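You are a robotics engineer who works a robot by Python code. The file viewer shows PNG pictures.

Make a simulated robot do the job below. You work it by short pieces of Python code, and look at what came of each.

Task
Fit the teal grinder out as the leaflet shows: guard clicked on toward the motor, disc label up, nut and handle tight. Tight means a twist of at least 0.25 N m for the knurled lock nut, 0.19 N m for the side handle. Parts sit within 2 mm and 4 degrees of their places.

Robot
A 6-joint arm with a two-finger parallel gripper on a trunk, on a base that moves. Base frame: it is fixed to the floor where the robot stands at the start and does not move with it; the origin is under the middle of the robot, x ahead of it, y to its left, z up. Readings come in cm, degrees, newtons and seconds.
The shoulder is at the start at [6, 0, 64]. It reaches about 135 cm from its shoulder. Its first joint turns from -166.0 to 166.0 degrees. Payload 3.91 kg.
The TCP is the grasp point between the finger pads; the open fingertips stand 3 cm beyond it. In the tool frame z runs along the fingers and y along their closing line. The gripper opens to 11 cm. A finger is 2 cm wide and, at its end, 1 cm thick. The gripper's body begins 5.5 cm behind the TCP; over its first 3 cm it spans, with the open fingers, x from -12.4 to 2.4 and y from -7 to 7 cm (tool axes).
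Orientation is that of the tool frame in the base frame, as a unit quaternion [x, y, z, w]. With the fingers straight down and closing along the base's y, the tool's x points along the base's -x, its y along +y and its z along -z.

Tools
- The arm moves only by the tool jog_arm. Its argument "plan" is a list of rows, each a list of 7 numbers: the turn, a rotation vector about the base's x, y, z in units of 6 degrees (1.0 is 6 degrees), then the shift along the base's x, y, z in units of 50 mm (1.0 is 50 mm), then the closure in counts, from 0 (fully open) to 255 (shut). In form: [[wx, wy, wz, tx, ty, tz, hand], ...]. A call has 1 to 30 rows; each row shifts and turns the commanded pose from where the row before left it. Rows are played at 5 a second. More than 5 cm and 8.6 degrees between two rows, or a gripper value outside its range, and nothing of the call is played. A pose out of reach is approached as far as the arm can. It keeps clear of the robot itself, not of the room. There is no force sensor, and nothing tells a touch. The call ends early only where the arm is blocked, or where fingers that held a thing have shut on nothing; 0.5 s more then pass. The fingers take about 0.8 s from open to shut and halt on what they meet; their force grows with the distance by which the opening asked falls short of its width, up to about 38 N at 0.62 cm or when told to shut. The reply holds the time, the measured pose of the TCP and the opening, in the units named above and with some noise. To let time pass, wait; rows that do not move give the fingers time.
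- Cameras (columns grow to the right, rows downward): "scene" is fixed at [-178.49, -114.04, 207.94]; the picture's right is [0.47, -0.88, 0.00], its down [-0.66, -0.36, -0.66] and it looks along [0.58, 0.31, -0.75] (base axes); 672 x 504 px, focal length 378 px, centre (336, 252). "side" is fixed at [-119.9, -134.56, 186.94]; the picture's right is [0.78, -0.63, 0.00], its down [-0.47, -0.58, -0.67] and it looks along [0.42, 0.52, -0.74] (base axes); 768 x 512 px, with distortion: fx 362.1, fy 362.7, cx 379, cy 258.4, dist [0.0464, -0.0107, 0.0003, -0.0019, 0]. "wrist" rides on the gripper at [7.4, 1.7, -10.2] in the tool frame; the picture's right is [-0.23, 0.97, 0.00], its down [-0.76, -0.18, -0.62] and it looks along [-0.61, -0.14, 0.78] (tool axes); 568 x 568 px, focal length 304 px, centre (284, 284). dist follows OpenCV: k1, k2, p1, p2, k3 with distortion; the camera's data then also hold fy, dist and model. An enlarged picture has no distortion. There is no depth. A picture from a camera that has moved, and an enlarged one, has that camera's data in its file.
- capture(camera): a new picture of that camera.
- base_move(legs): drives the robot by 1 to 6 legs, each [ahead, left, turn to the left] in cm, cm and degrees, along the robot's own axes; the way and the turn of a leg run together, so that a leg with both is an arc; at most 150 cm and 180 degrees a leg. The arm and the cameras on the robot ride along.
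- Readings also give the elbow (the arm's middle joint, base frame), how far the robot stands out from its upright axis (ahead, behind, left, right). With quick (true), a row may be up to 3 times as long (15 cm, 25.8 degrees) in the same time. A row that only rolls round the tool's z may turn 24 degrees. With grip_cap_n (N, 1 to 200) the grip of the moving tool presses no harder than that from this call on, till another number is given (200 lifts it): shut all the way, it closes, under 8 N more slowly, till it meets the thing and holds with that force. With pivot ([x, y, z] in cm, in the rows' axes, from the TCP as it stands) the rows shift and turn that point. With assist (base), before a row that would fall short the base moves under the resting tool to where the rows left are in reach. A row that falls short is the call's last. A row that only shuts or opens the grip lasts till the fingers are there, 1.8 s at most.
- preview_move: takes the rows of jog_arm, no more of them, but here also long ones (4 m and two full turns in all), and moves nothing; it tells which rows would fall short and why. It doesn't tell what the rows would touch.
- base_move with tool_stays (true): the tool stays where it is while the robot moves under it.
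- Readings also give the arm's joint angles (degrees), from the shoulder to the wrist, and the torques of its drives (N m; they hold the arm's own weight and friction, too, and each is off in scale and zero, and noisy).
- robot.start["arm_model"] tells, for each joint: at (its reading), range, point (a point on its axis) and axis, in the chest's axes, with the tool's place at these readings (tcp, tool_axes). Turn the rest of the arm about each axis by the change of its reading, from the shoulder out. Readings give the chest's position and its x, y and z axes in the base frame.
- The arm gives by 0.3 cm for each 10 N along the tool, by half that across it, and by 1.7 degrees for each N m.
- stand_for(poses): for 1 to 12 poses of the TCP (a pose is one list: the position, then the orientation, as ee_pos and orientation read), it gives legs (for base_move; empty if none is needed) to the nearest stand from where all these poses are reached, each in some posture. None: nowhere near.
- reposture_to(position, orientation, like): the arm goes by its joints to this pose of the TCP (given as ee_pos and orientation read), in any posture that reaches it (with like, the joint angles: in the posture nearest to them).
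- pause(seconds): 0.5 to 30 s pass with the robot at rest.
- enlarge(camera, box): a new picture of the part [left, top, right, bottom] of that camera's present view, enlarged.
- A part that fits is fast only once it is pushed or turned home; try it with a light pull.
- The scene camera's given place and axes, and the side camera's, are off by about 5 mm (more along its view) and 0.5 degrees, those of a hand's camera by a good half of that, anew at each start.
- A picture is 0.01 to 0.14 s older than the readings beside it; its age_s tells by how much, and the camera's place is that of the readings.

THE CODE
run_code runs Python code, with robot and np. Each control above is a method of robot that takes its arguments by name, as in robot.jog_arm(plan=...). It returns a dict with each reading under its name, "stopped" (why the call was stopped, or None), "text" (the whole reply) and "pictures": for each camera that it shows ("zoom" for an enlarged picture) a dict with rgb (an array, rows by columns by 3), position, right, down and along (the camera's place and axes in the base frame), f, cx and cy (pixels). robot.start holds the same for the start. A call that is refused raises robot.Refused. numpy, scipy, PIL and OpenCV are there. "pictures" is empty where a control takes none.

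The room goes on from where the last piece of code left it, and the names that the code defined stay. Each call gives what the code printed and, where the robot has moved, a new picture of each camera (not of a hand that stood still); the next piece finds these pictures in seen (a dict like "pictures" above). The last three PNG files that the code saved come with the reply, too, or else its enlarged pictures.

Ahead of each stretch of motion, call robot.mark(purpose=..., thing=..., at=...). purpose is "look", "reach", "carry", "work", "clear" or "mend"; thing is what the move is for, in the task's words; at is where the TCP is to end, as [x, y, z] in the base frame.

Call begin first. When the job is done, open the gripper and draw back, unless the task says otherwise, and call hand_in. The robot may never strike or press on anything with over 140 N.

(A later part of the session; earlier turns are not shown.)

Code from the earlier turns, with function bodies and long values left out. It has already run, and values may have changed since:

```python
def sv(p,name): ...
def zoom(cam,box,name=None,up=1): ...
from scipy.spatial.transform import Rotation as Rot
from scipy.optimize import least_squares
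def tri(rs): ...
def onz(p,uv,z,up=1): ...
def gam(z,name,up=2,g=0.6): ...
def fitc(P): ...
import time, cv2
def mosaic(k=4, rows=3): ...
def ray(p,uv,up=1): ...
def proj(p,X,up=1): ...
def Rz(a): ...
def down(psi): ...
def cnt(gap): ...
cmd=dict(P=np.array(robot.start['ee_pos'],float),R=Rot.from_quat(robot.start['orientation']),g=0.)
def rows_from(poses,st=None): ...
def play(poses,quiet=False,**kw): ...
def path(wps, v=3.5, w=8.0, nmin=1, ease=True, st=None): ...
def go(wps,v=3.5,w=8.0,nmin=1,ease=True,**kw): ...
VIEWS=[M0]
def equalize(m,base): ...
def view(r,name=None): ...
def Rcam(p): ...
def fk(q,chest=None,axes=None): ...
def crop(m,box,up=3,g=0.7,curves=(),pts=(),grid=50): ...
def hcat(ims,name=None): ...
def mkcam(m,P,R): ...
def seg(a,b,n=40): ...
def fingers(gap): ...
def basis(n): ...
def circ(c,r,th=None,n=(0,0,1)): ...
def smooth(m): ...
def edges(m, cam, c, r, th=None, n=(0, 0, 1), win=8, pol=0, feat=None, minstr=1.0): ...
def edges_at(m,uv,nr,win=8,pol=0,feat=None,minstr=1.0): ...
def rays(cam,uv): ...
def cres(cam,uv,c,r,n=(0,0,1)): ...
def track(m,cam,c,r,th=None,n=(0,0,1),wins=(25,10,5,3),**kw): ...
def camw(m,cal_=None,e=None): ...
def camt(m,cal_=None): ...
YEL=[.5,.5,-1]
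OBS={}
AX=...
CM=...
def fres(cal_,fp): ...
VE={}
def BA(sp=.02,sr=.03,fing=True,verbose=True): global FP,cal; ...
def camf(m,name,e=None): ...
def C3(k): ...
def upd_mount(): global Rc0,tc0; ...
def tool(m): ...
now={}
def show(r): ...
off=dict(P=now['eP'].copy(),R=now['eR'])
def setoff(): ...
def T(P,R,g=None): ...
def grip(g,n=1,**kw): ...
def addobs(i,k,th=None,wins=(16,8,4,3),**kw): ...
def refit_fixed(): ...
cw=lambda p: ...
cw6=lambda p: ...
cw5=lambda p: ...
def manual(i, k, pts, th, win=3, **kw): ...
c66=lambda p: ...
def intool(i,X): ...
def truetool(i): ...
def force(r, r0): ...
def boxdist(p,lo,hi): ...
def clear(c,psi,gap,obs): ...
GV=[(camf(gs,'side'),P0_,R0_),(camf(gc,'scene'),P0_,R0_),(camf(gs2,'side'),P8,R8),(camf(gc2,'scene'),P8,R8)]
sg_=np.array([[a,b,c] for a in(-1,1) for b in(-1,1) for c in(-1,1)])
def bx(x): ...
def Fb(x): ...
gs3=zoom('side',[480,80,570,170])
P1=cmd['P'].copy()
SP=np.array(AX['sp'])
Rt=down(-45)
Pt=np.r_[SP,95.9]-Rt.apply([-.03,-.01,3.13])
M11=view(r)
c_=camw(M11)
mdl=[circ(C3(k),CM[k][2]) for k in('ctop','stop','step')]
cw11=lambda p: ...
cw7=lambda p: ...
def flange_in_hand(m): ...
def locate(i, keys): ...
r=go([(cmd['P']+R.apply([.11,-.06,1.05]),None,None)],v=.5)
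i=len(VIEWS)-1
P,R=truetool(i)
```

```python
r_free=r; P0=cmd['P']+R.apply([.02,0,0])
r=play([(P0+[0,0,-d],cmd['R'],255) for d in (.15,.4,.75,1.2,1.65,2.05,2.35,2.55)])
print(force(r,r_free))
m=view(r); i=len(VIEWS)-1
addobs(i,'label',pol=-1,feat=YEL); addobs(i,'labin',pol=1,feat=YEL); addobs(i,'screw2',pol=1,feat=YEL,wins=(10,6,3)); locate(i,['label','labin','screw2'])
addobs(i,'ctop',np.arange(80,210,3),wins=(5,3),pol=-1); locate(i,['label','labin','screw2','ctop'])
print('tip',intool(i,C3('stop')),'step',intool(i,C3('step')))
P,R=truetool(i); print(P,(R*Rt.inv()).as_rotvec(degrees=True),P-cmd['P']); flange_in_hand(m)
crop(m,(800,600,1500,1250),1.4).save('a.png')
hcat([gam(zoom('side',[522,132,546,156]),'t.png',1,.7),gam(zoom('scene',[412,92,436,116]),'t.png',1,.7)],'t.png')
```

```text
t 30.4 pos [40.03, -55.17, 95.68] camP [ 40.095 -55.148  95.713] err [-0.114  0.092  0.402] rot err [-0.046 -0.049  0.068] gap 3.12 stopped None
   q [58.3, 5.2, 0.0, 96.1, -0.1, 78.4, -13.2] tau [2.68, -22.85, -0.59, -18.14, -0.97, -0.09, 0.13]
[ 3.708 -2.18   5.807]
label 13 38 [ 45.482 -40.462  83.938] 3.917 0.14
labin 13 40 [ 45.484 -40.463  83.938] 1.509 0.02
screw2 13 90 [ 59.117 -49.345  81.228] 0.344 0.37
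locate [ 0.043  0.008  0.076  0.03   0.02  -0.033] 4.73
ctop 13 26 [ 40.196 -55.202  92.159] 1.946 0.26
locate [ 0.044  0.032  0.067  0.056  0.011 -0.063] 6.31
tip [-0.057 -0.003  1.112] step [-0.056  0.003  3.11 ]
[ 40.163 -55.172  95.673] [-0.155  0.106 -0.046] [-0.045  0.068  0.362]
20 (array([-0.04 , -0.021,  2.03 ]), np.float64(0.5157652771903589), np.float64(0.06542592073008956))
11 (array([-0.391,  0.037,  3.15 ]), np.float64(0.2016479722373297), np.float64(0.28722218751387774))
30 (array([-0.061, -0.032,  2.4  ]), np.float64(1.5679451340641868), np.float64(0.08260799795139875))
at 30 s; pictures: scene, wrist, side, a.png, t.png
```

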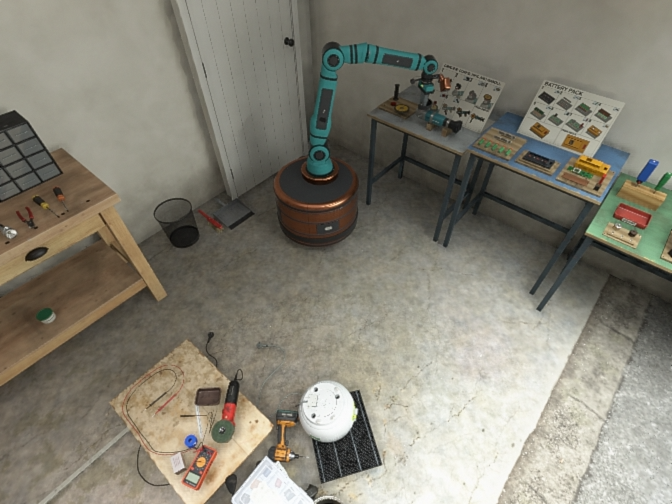

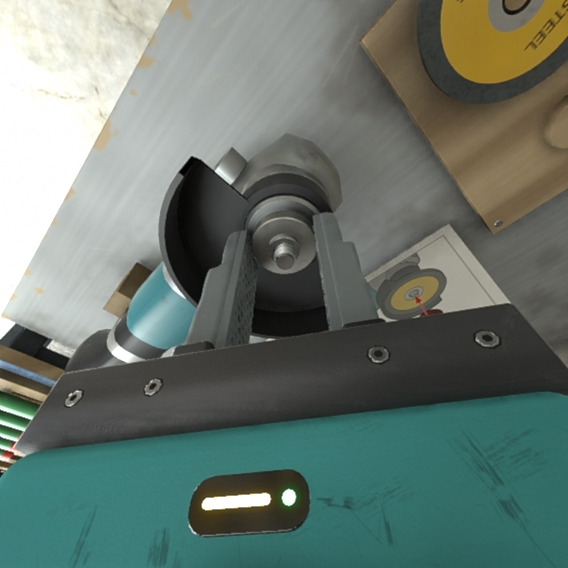

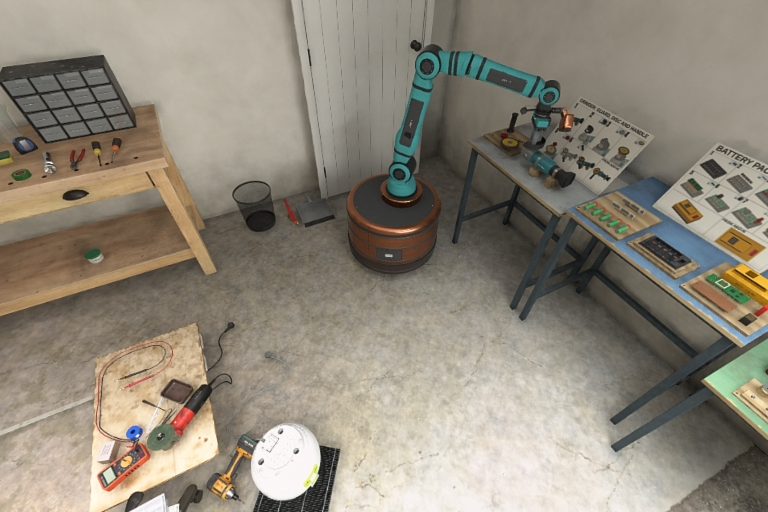

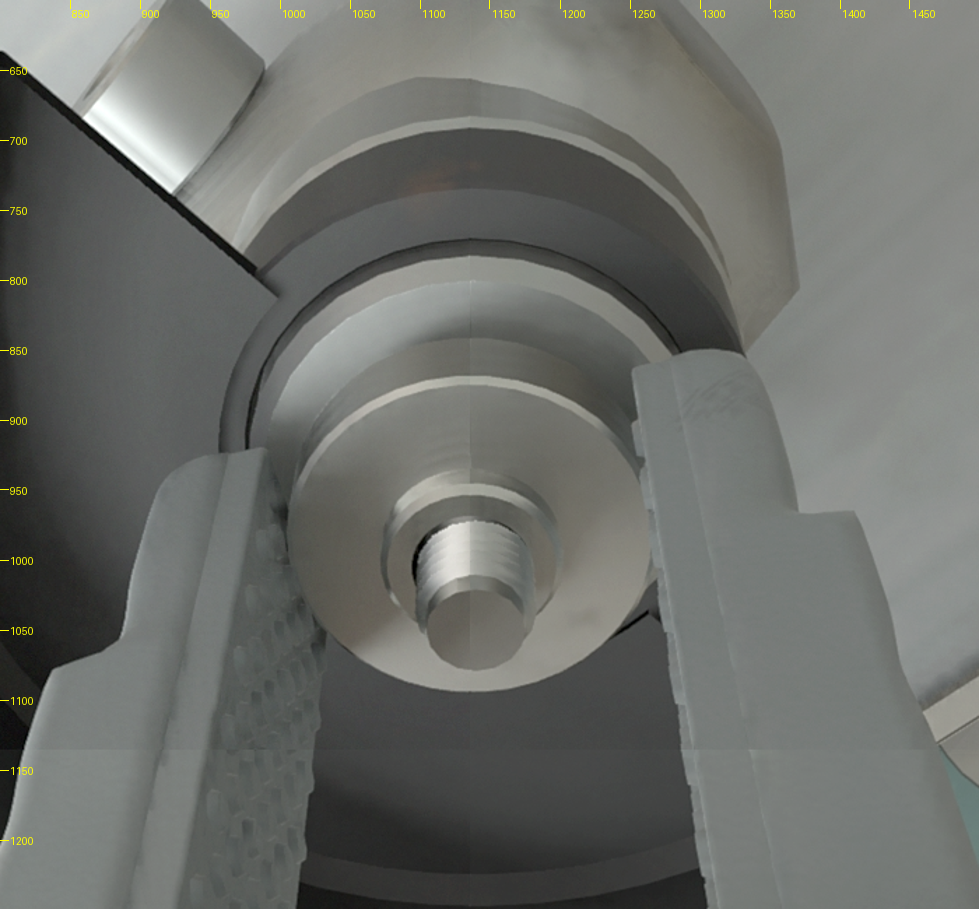

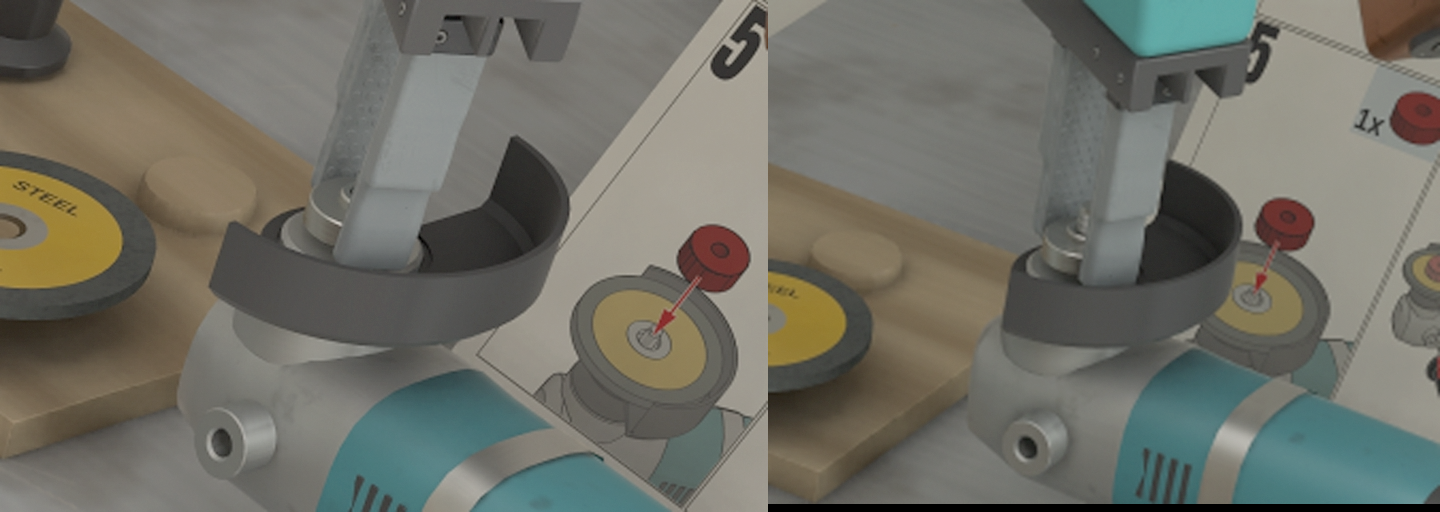

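```python
robot.mark(purpose='clear',thing='flange',at=[40.2,-55.2,99.5])
r=play([(P0+[0,0,-2.3],cmd['R'],cnt(4.3)),(P0+[0,0,-2.3],cmd['R'],cnt(4.6))],quiet=True,grip_cap_n=200); print(r['finger_gap'])
Rd=down(-75); Pd=np.r_[AX['disc'],86.05]-Rd.apply([-1.25,0,0])
robot.mark(purpose='reach',thing='disc',at=[round(float(v),2) for v in Pd])
off.update(P=np.array([-.12,.13,.1]),R=Rot.from_rotvec(np.radians([-.05,-.05,.17])))
P1=cmd['P'].copy()
r=go([(P1+[0,0,2],None,None),(P1+[0,0.1,4.0],None,cnt(6)),T((42,-49,99.5),down(-57),0),T(Pd+[-.3,-.8,8],down(-73),0),T(Pd+[0,0,2.2],Rd,0)],v=3.3)
m=view(r,'a.png'); i=len(VIEWS)-1
addobs(i,'label',pol=-1,feat=YEL); addobs(i,'labin',pol=1,feat=YEL); locate(i,['label','labin'])
print('disc',intool(i,C3('label')))
P,R=truetool(i); print(P,(R*Rd.inv()).as_rotvec(degrees=True),P-cmd['P'])
hcat([gam(zoom('side',[522,132,546,156]),'t.png',1,.7),gam(zoom('scene',[412,92,436,116]),'t.png',1,.7)],'t.png')
```

```text
4.62
t 33.7 pos [45.12, -39.34, 88.22] camP [ 45.223 -39.476  88.2  ] err [-0.084 -0.063  0.05 ] rot err [-0.066  0.08   0.31 ] gap 11.02 stopped None
   q [45.2, -2.2, 0.0, 112.3, 0.0, 69.9, 29.6] tau [-0.32, -18.82, -0.57, -21.02, -0.05, 0.03, 0.07]
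label 14 90 [ 45.576 -40.627  83.938] 3.907 0.17
labin 14 90 [ 45.574 -40.626  83.938] 1.507 0.02
locate [-0.05  -0.101 -0.087  0.025 -0.034 -0.012] 2.78
disc [-1.205  0.049  4.263]
[ 45.161 -39.34   88.202] [0.007 0.165 0.128] [-0.146  0.072  0.052]
at 34 s; pictures: scene, wrist, side, a.png, t.png
```

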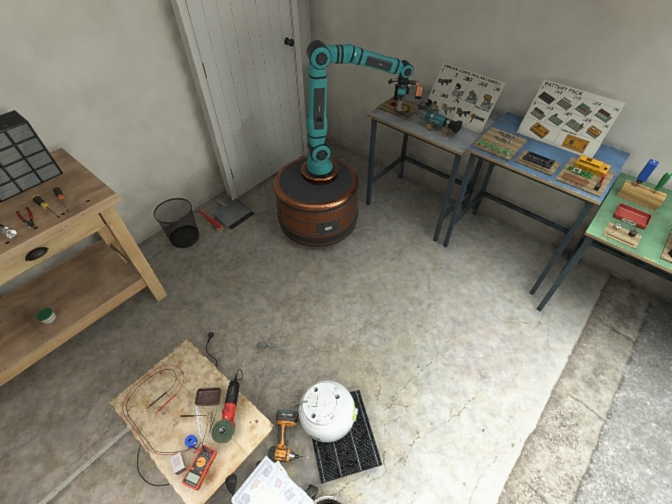

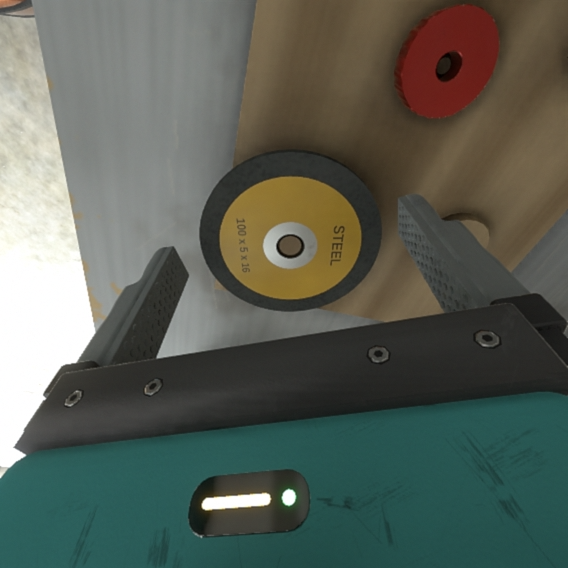

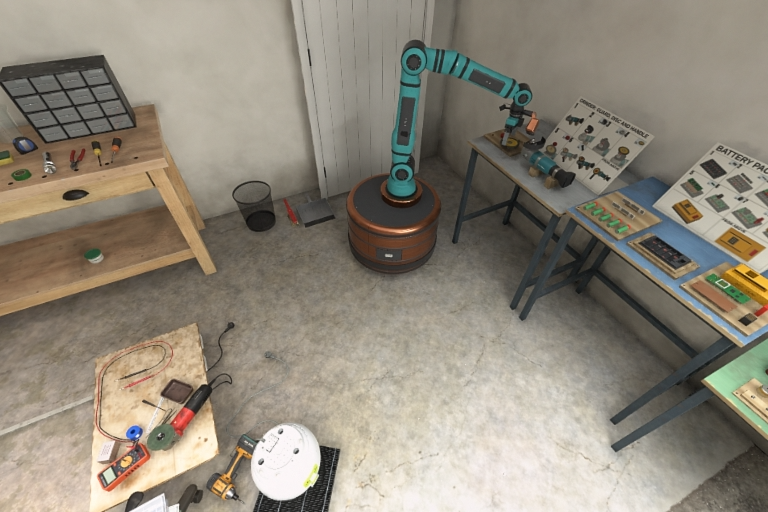

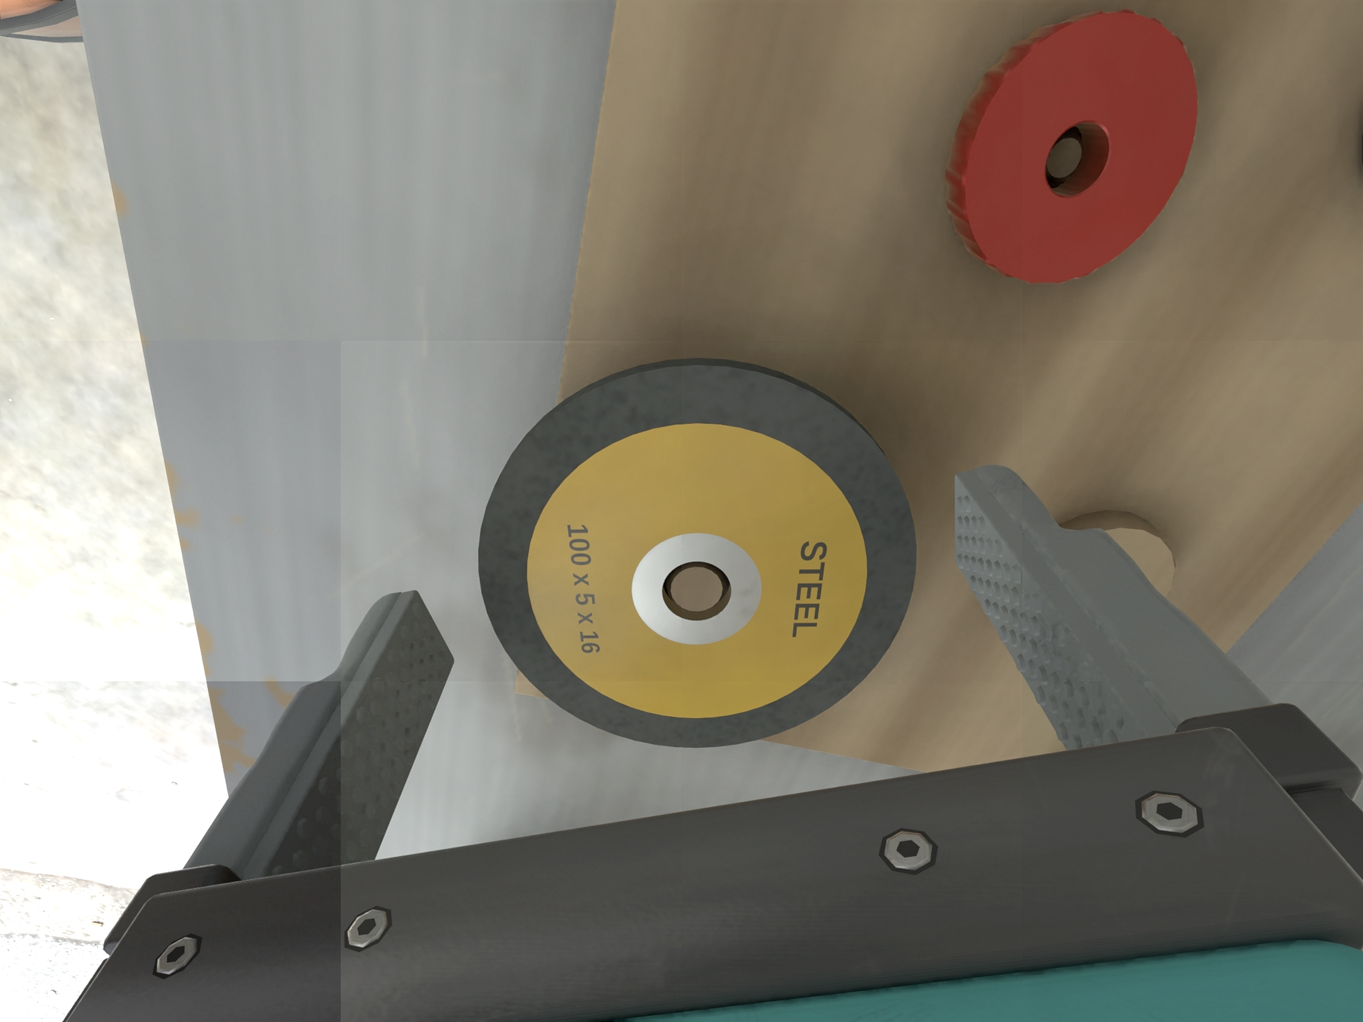

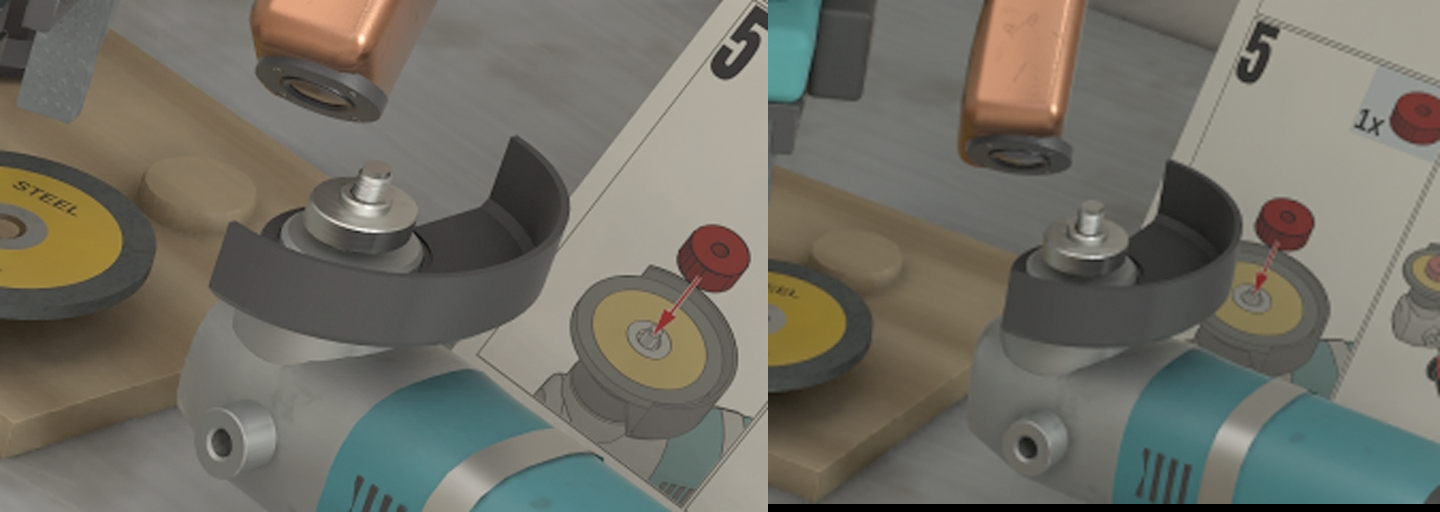

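```python
gs4=zoom('side',[495,100,555,160]); gc4=zoom('scene',[392,66,442,116])
a_,b_=camf(gs4,'side'),camf(gc4,'scene')
GV=GV[:4]+[(camf(gs3,'side'),*truetool(9)),(a_,P,R),(b_,P,R)]
hulls=[]
for cam,P_,R_ in GV:
    a=cam['rgb'].astype(float); mk=((a[...,0]>1.3*a[...,1])&(a[...,0]>1.6*a[...,2])&(a[...,0]>25)).astype(np.uint8)
    u=proj(cam,P_+R_.apply([-10.4,-3.3,-9.2])); sc=cam['f']/((P_-cam['position'])@cam['along']); yy,xx=np.indices(mk.shape); mk[np.hypot(xx-u[0],yy-u[1])>5.8*sc]=0
    mk=cv2.morphologyEx(mk,cv2.MORPH_CLOSE,np.ones((11,11))); mk=cv2.morphologyEx(mk,cv2.MORPH_OPEN,cv2.getStructuringElement(cv2.MORPH_ELLIPSE,(int(2.2*sc),)*2))
    n,l,st,ce=cv2.connectedComponentsWithStats(mk); k=1+np.argmin(np.linalg.norm(ce[1:]-u,axis=1)); yy,xx=np.nonzero(l==k); hulls.append(cv2.convexHull(np.c_[xx,yy].astype(np.float32)+.5)[:,0])
def bx(x): return Rot.from_euler('x',x[6],degrees=True).apply(sg_*x[3:6])+x[:3]
s=least_squares(Fb,[-10.4,-3.3,-9.2,1.2,2,2.5,40,.8],loss='soft_l1'); BLK=s.x; print(s.x,s.cost); print(bx(s.x).min(0)-s.x[7],bx(s.x).max(0)+s.x[7])
def blkdist(X,P_,R_):
    q=Rot.from_euler('x',BLK[6],degrees=True).inv().apply(R_.inv().apply(X-P_)-BLK[:3]); return (np.linalg.norm(np.maximum(abs(q)-abs(BLK[3:6]),0),axis=1)-BLK[7]).min()
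GR=np.concatenate([circ([*SP,94.56],.5),circ([*SP,93.36],1.6),circ([*SP,92.16],2.1),circ([*SP,91.56],2.7),circ([*SP,94.2],5.7,np.arange(-193,-12,3)),circ([*SP,92],5.7,np.arange(-193,-12,3))])
print('clearance now/at grasp',blkdist(GR,P,R),blkdist(GR,Pd,Rd))
hcat([crop(gs4,(100,0,668,512),1.5,pts=proj(a_,P+R.apply(bx(BLK)))),crop(gc4,(80,0,600,504),1.5,pts=proj(b_,P+R.apply(bx(BLK))))],'a.png')
```

```text
[-10.248  -3.337  -9.439   0.149   2.104   1.913  28.962   1.78 ] 840.2643595384775
[-12.177  -7.884 -13.911] [-8.32   1.209 -4.966]
clearance now/at grasp 2.934336556481318 1.6157998458282152
at 34 s; pictures: a.png
```

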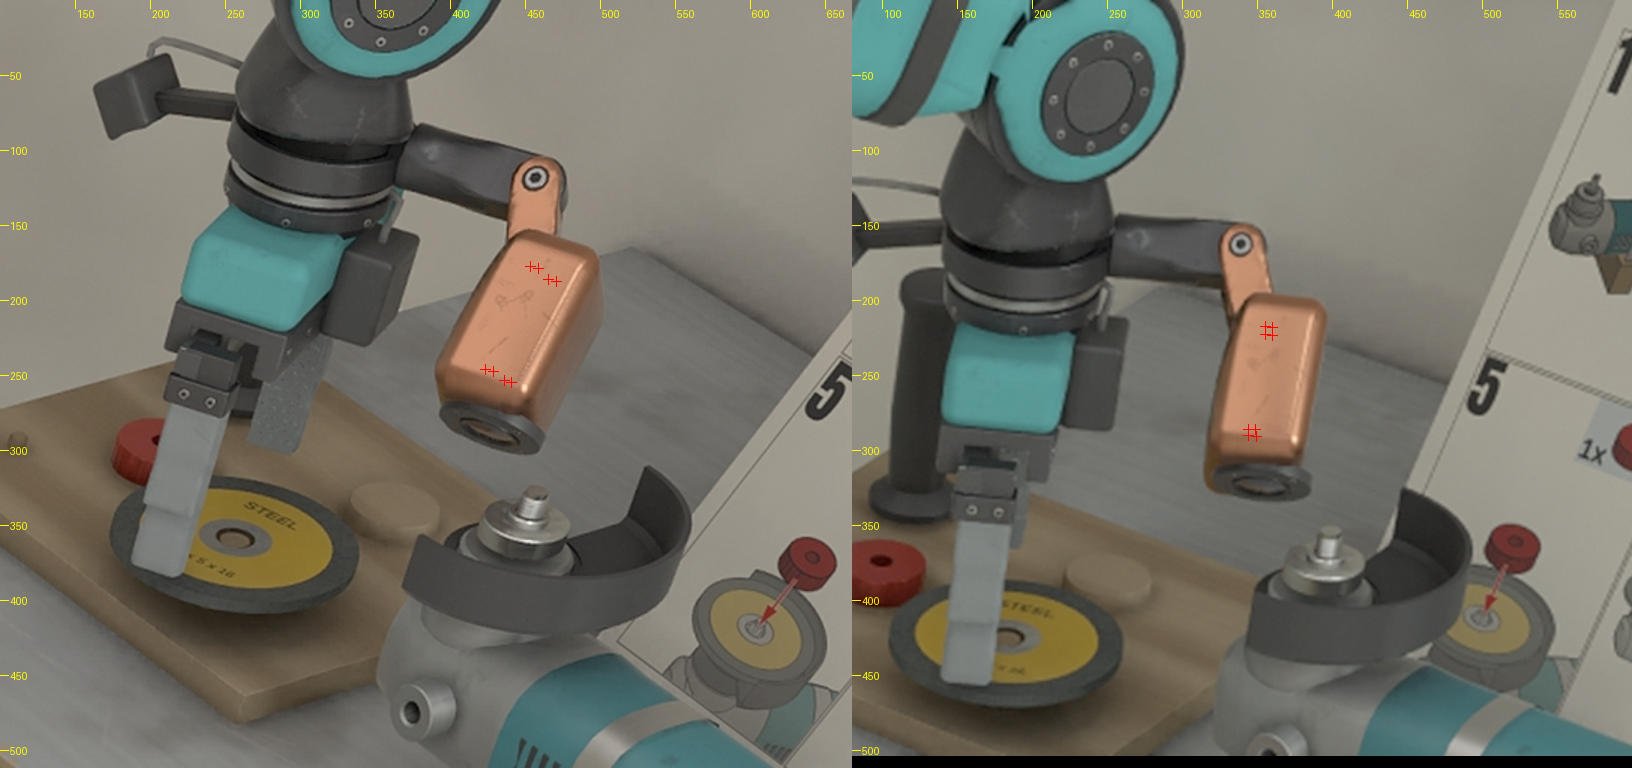

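```python
off.update(P=P-cmd['P'],R=R*cmd['R'].inv())
Pd[2]=86.15
r=go([T(Pd,Rd,0)],v=1.0)
r=grip(255,grip_cap_n=25)
m=view(r,'a.png'); i=len(VIEWS)-1
def disc_in_hand(m,x0=(-1.25,0,2.2,0,0)):
    ct=camt(m); x=np.array(x0,float); nn=lambda x:Rot.from_rotvec(np.radians([x[3],x[4],0])).apply([0,0,1])
    u1=track(m,ct,x[:3],3.908,n=nn(x),wins=(25,10,4,3),pol=-1,feat=YEL)[0]; u2=track(m,ct,x[:3],1.506,n=nn(x),wins=(25,10,4,3),pol=1,feat=YEL)[0]
    s=least_squares(lambda x:np.r_[cres(ct,u1,x[:3],CM['label'][2],nn(x)),cres(ct,u2,x[:3],CM['labin'][2],nn(x))],x); print('disc in hand',s.x,s.fun.std()); return s.x
dh=disc_in_hand(m)
```

```text
t 35.0 pos [45.37, -39.28, 86.13] camP [ 45.268 -39.396  86.203] err [-0.064 -0.041  0.105] rot err [-0.039  0.306  0.516] gap 11.02 stopped None
   q [45.1, -1.6, 0.0, 113.9, 0.0, 67.7, 29.8] tau [0.48, -19.15, -0.77, -19.73, -0.03, -0.06, 0.07]
t 36.1 pos [45.1, -39.24, 86.23] camP [ 45.228 -39.205  86.175] err [-0.104  0.15   0.077] rot err [-0.4    0.114 -0.074] gap 9.77 stopped None
   q [45.0, -1.8, 0.0, 114.1, -0.2, 67.3, 30.4] tau [1.03, -19.68, -0.34, -20.87, -0.17, -0.17, 0.17]
disc in hand [-1.255 -0.036  2.205 -0.217 -0.055] 0.1666541182127322
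at 36 s; pictures: scene, wrist, side, a.png
```

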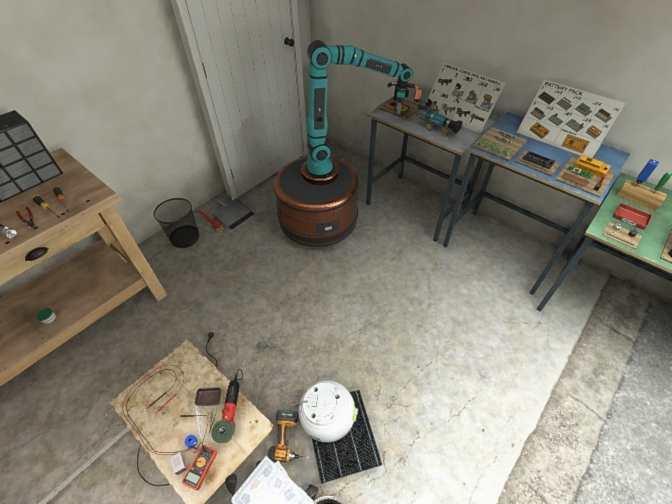

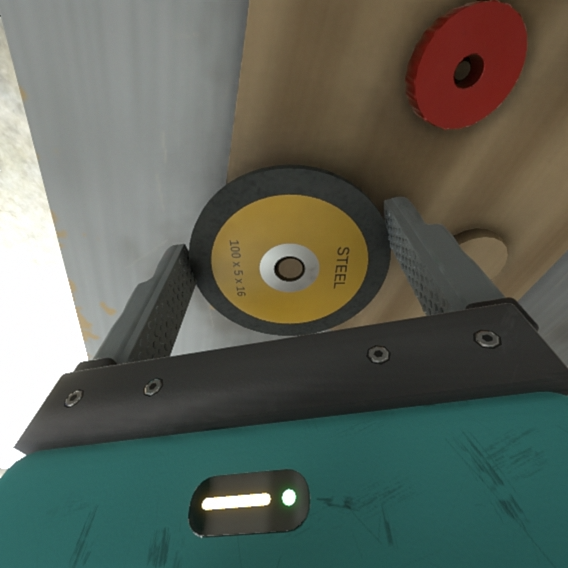

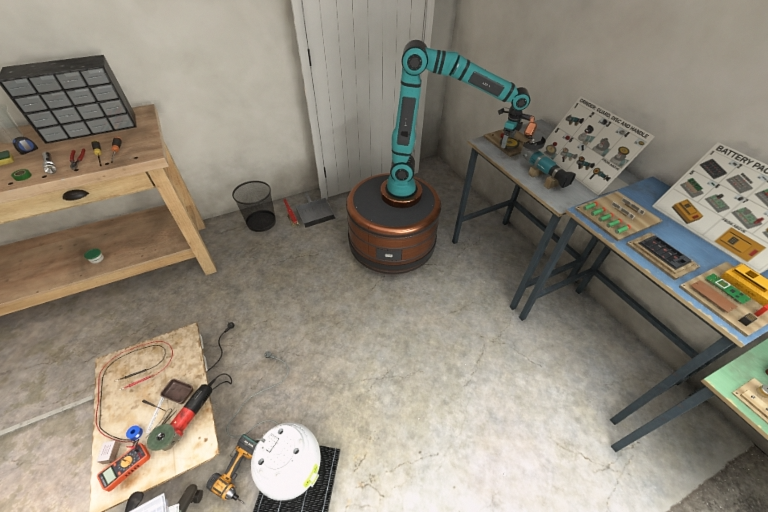

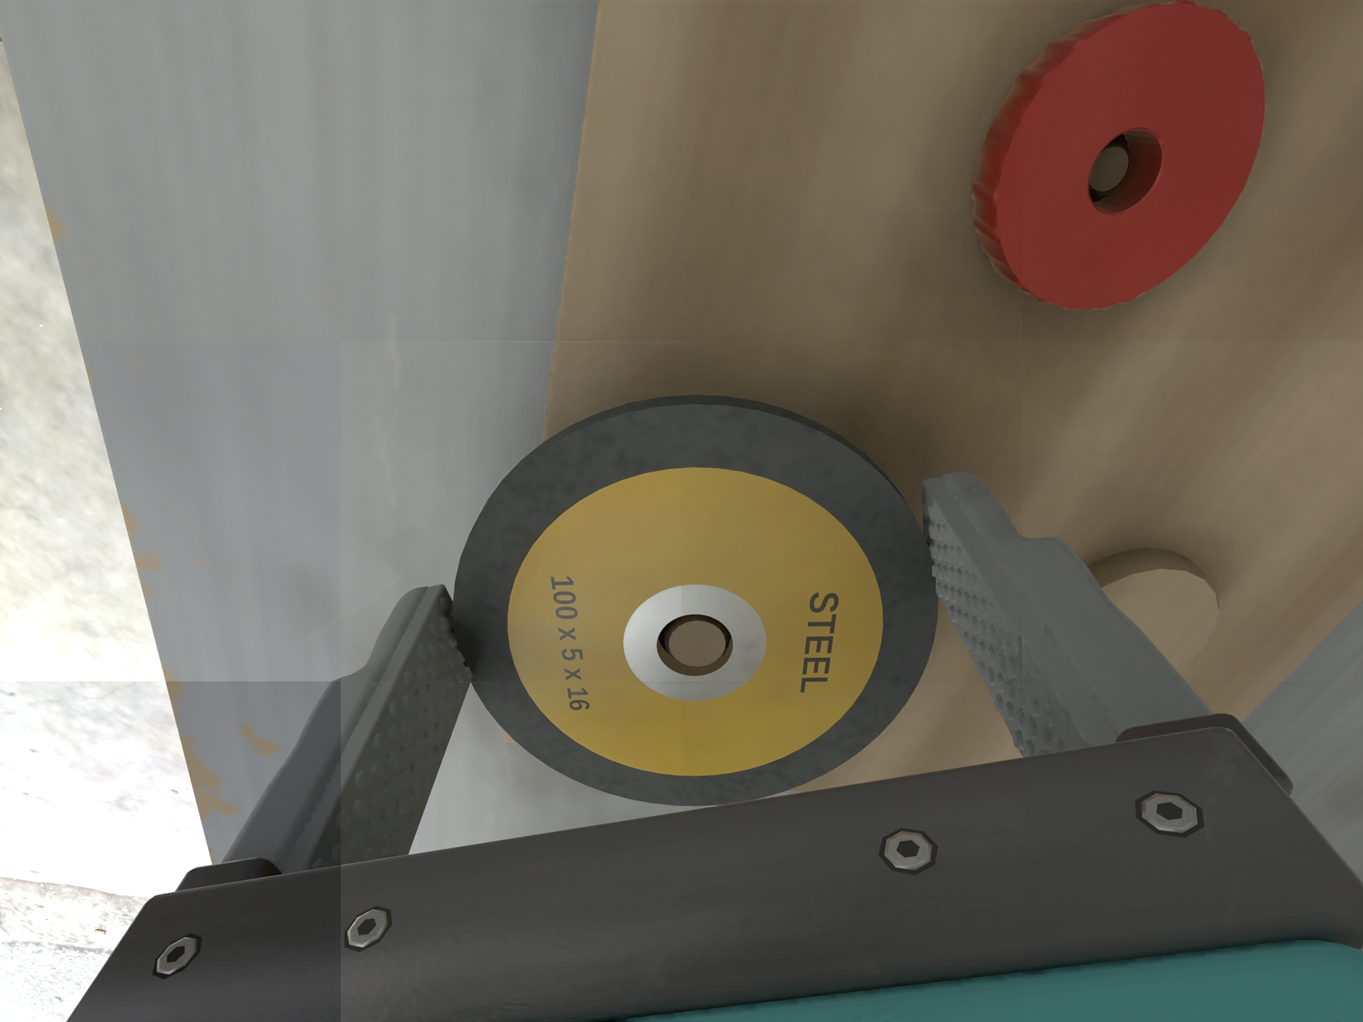

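```python
robot.mark(purpose='carry',thing='disc',at=[40.47,-54.0,96.07])
r=go([(cmd['P']+[0,0,1.0],None,None)],v=.5)
m=view(r); dh=disc_in_hand(m)
```

```text
t 36.8 pos [45.27, -39.21, 87.21] camP [ 45.283 -39.304  87.048] err [-0.049  0.051 -0.05 ] rot err [-0.429  0.125 -0.024] gap 9.77 stopped None
   q [45.0, -2.1, 0.0, 113.4, -0.2, 68.3, 30.5] tau [0.33, -19.07, -1.42, -21.42, -0.04, 0.1, -0.01]
disc in hand [-1.259 -0.037  2.213 -0.244 -0.053] 0.1465317719490095
at 37 s; pictures: scene, wrist, side, 302_zoom.png, 303_zoom.png, 304_zoom.png
```

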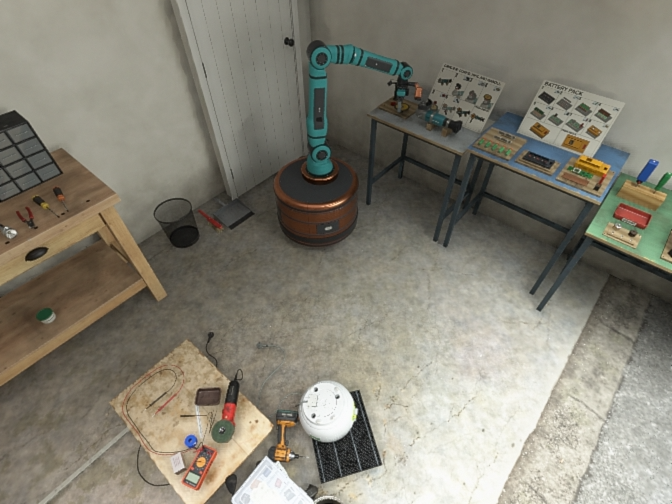

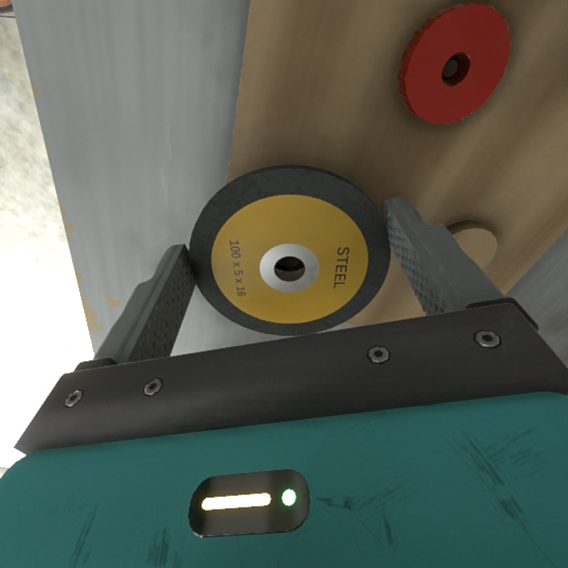

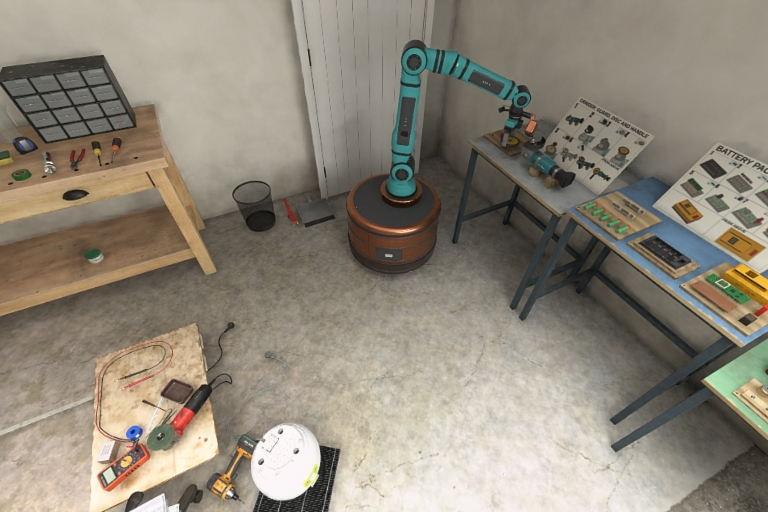

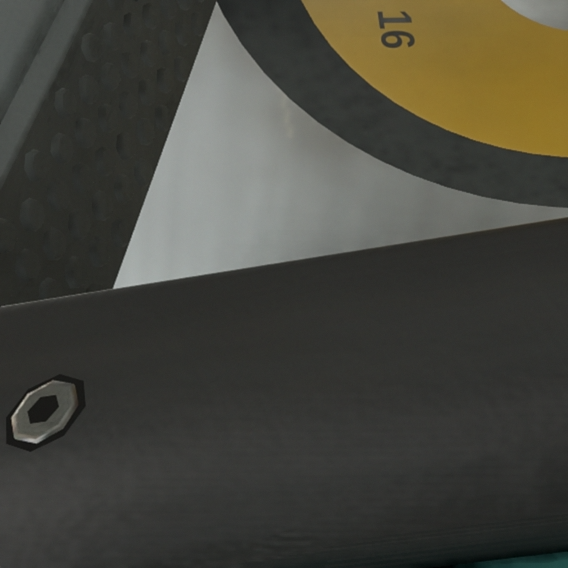

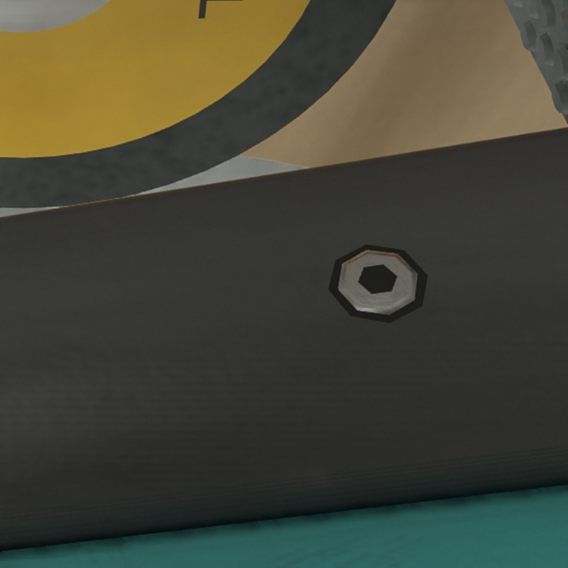

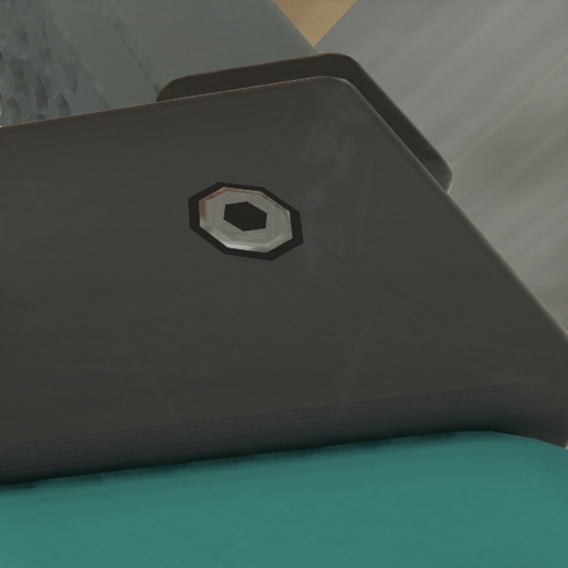

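```python
off.update(P=np.array([-.03,.08,.06]),R=Rot.from_rotvec(np.radians([0,.15,.1])))
Rt=down(-102.5); Pt=np.r_[SP,94.85]-Rt.apply([dh[0],dh[1],dh[2]+.5]); P1=cmd['P'].copy()
r=go([(P1+[0,0,5],None,None),(P1+[-.2,-.8,10],Rz(-4)*cmd['R'],None),T((43,-46.5,100.2),down(-92)),T(Pt+[.2,.6,1.8],Rt),T(Pt,Rt)],v=2.6,w=6)
m=view(r,'a.png'); i=len(VIEWS)-1; dh=disc_in_hand(m)
c_=camw(m); crop(m,(1000,930,1320,1230),3,curves=[proj(c_,circ(C3('stop'),.4))]).save('b.png')
hcat([gam(zoom('side',[522,132,546,156]),'t.png',1,.7),gam(zoom('scene',[412,92,436,116]),'t.png',1,.7)],'t.png')
```

```text
t 39.9 pos [40.4, -53.94, 97.65] camP [ 40.393 -54.029  97.686] err [-0.138  0.037  0.183] rot err [-0.208  0.087  0.167] gap 9.77 stopped None
   q [57.5, 4.1, 0.0, 95.4, 0.0, 80.3, 44.9] tau [0.02, -26.16, -0.75, -21.63, -0.12, -0.01, 0.02]
disc in hand [-1.264 -0.034  2.209 -0.253 -0.128] 0.2107483748786485
at 40 s; pictures: scene, wrist, side, a.png, b.png, t.png
```

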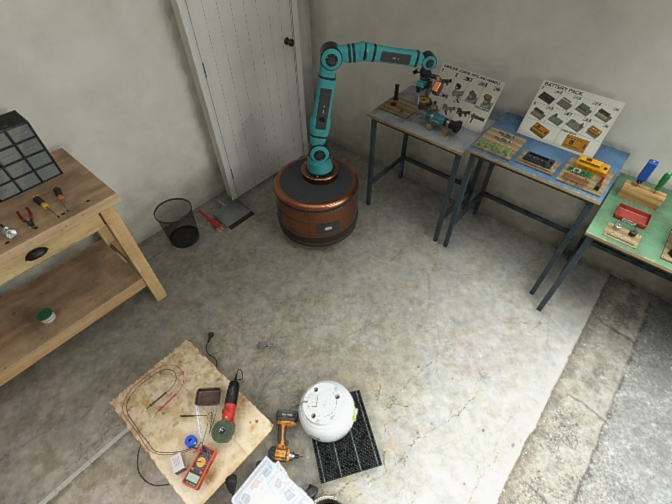

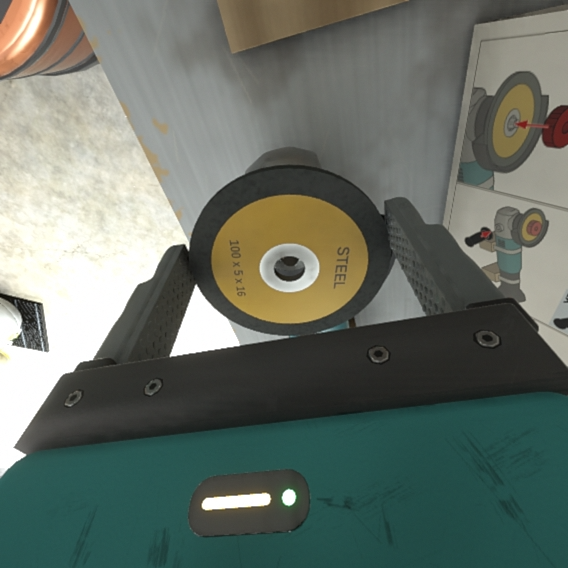

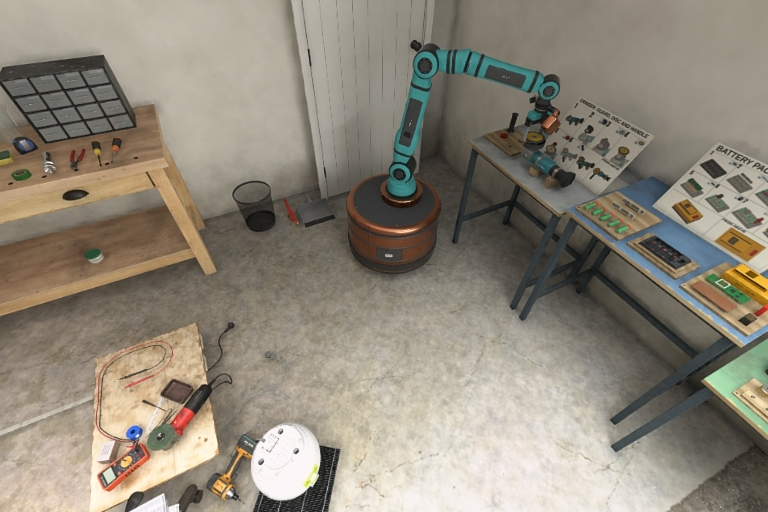

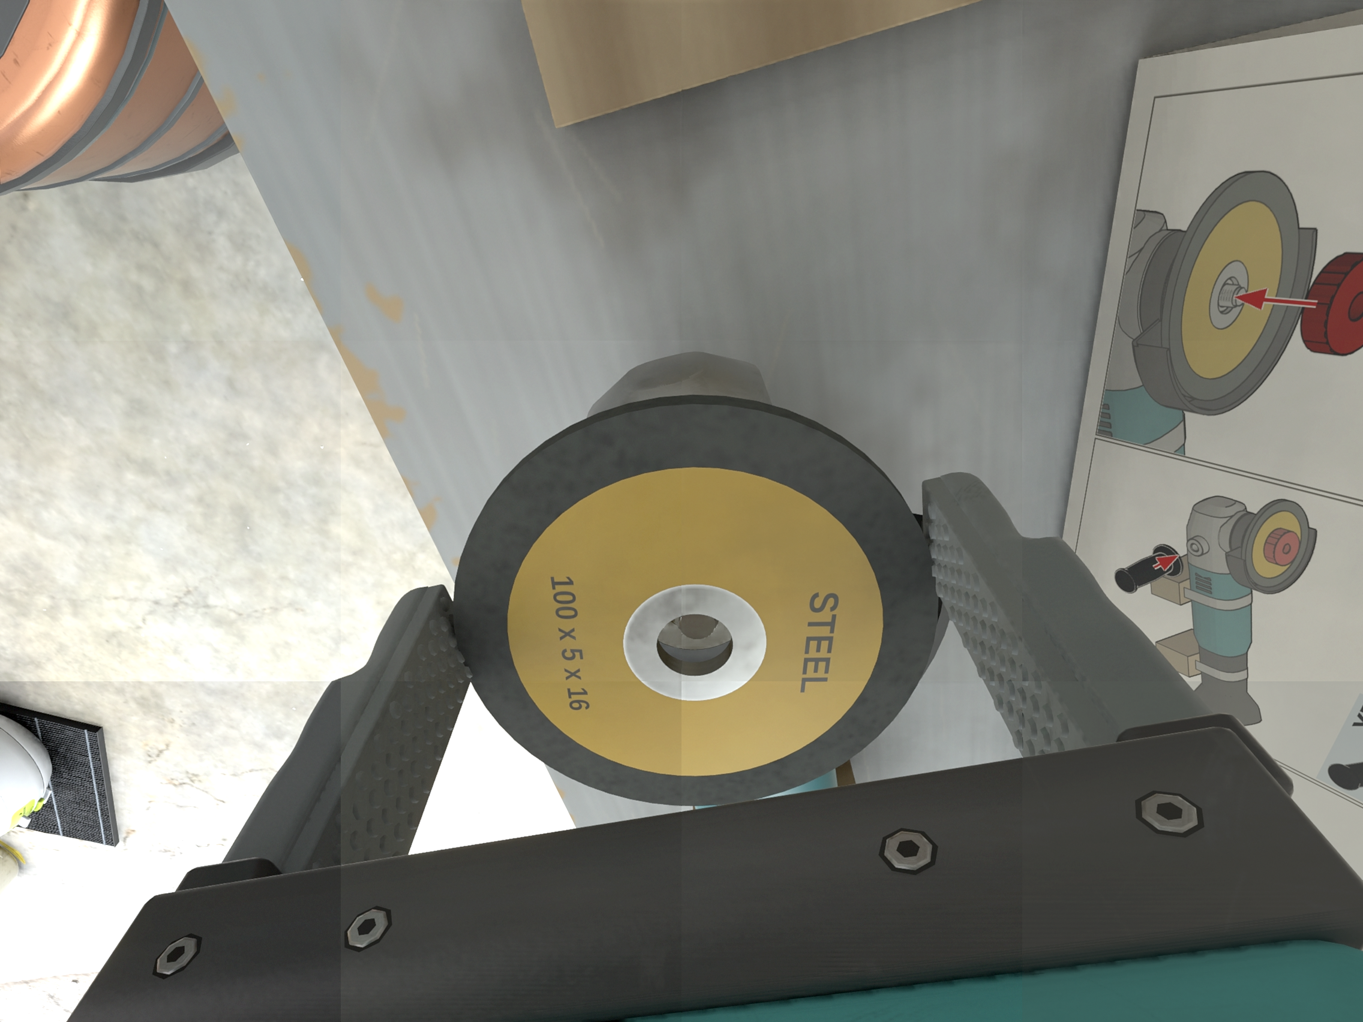

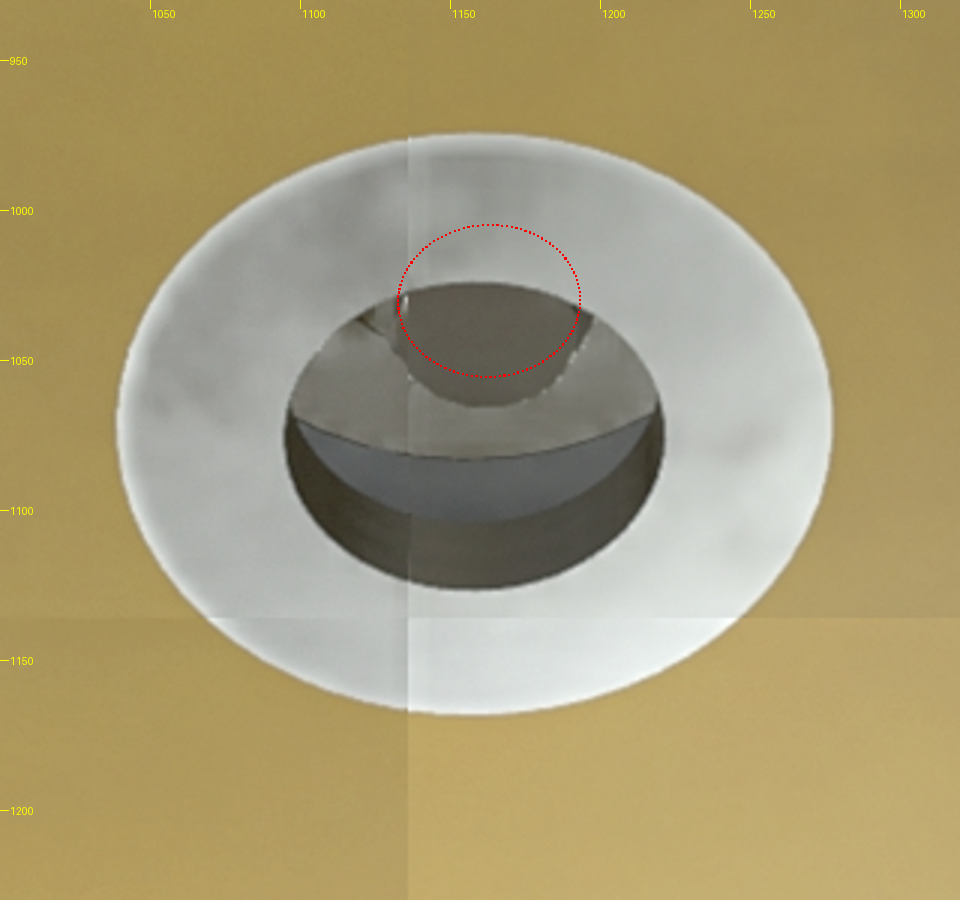

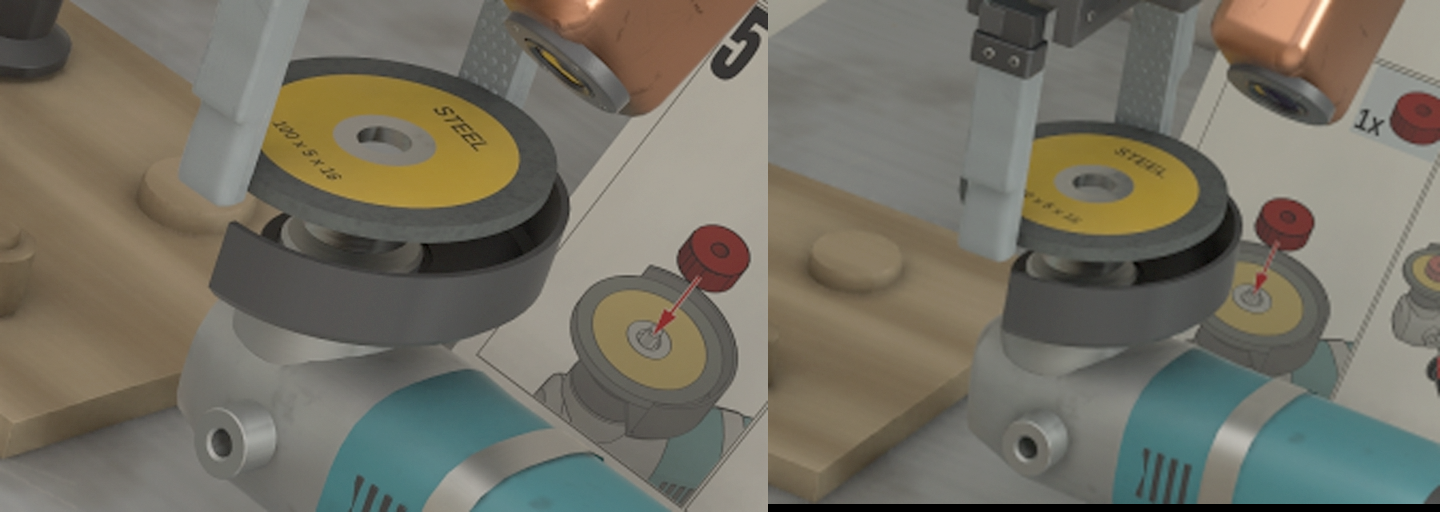

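```python
ct=camt(m); s0=onz(ct,(1162,1040.3),3.06); print(s0)
R=now['R']; r_free=r
r=go([(cmd['P']+R.apply([s0[0]-dh[0],s0[1]-dh[1],0])*.8+[0,0,-1.05],None,None)],v=.5)
m=view(r); i=len(VIEWS)-1; dh=disc_in_hand(m); ct=camt(m)
zt=(r['ee_pos'][2]+now['P'][2])/2-94.56
print(track(m,ct,[dh[0],dh[1],zt],.4,np.arange(0,360,6),wins=(10,5,3))[1:])
crop(m,(1000,930,1320,1230),3,curves=[proj(ct,circ([dh[0],dh[1],zt],.4)),proj(ct,circ([dh[0],dh[1],zt+.9],.72))]).save('b.png')
hcat([gam(zoom('side',[522,132,546,156]),'t.png',1,.7),gam(zoom('scene',[412,92,436,116]),'t.png',1,.7)],'t.png')
```

```text
[-1.292  0.025  3.06 ]
t 41.2 pos [40.36, -54.06, 96.48] camP [ 40.233 -54.052  96.489] err [-0.339  0.046  0.036] rot err [-0.207  0.156  0.224] gap 9.77 stopped None
   q [57.6, 4.3, 0.0, 96.3, 0.0, 79.1, 44.8] tau [0.97, -25.52, -0.63, -21.7, 0.05, -0.09, 0.17]
disc in hand [-1.264 -0.04   2.209 -0.257 -0.115] 0.21307292718524512
(array([-1.187, -0.007,  1.925]), np.float64(0.40385599968715435), np.float64(0.2616329185549063))
at 41 s; pictures: scene, wrist, side, b.png, t.png
```

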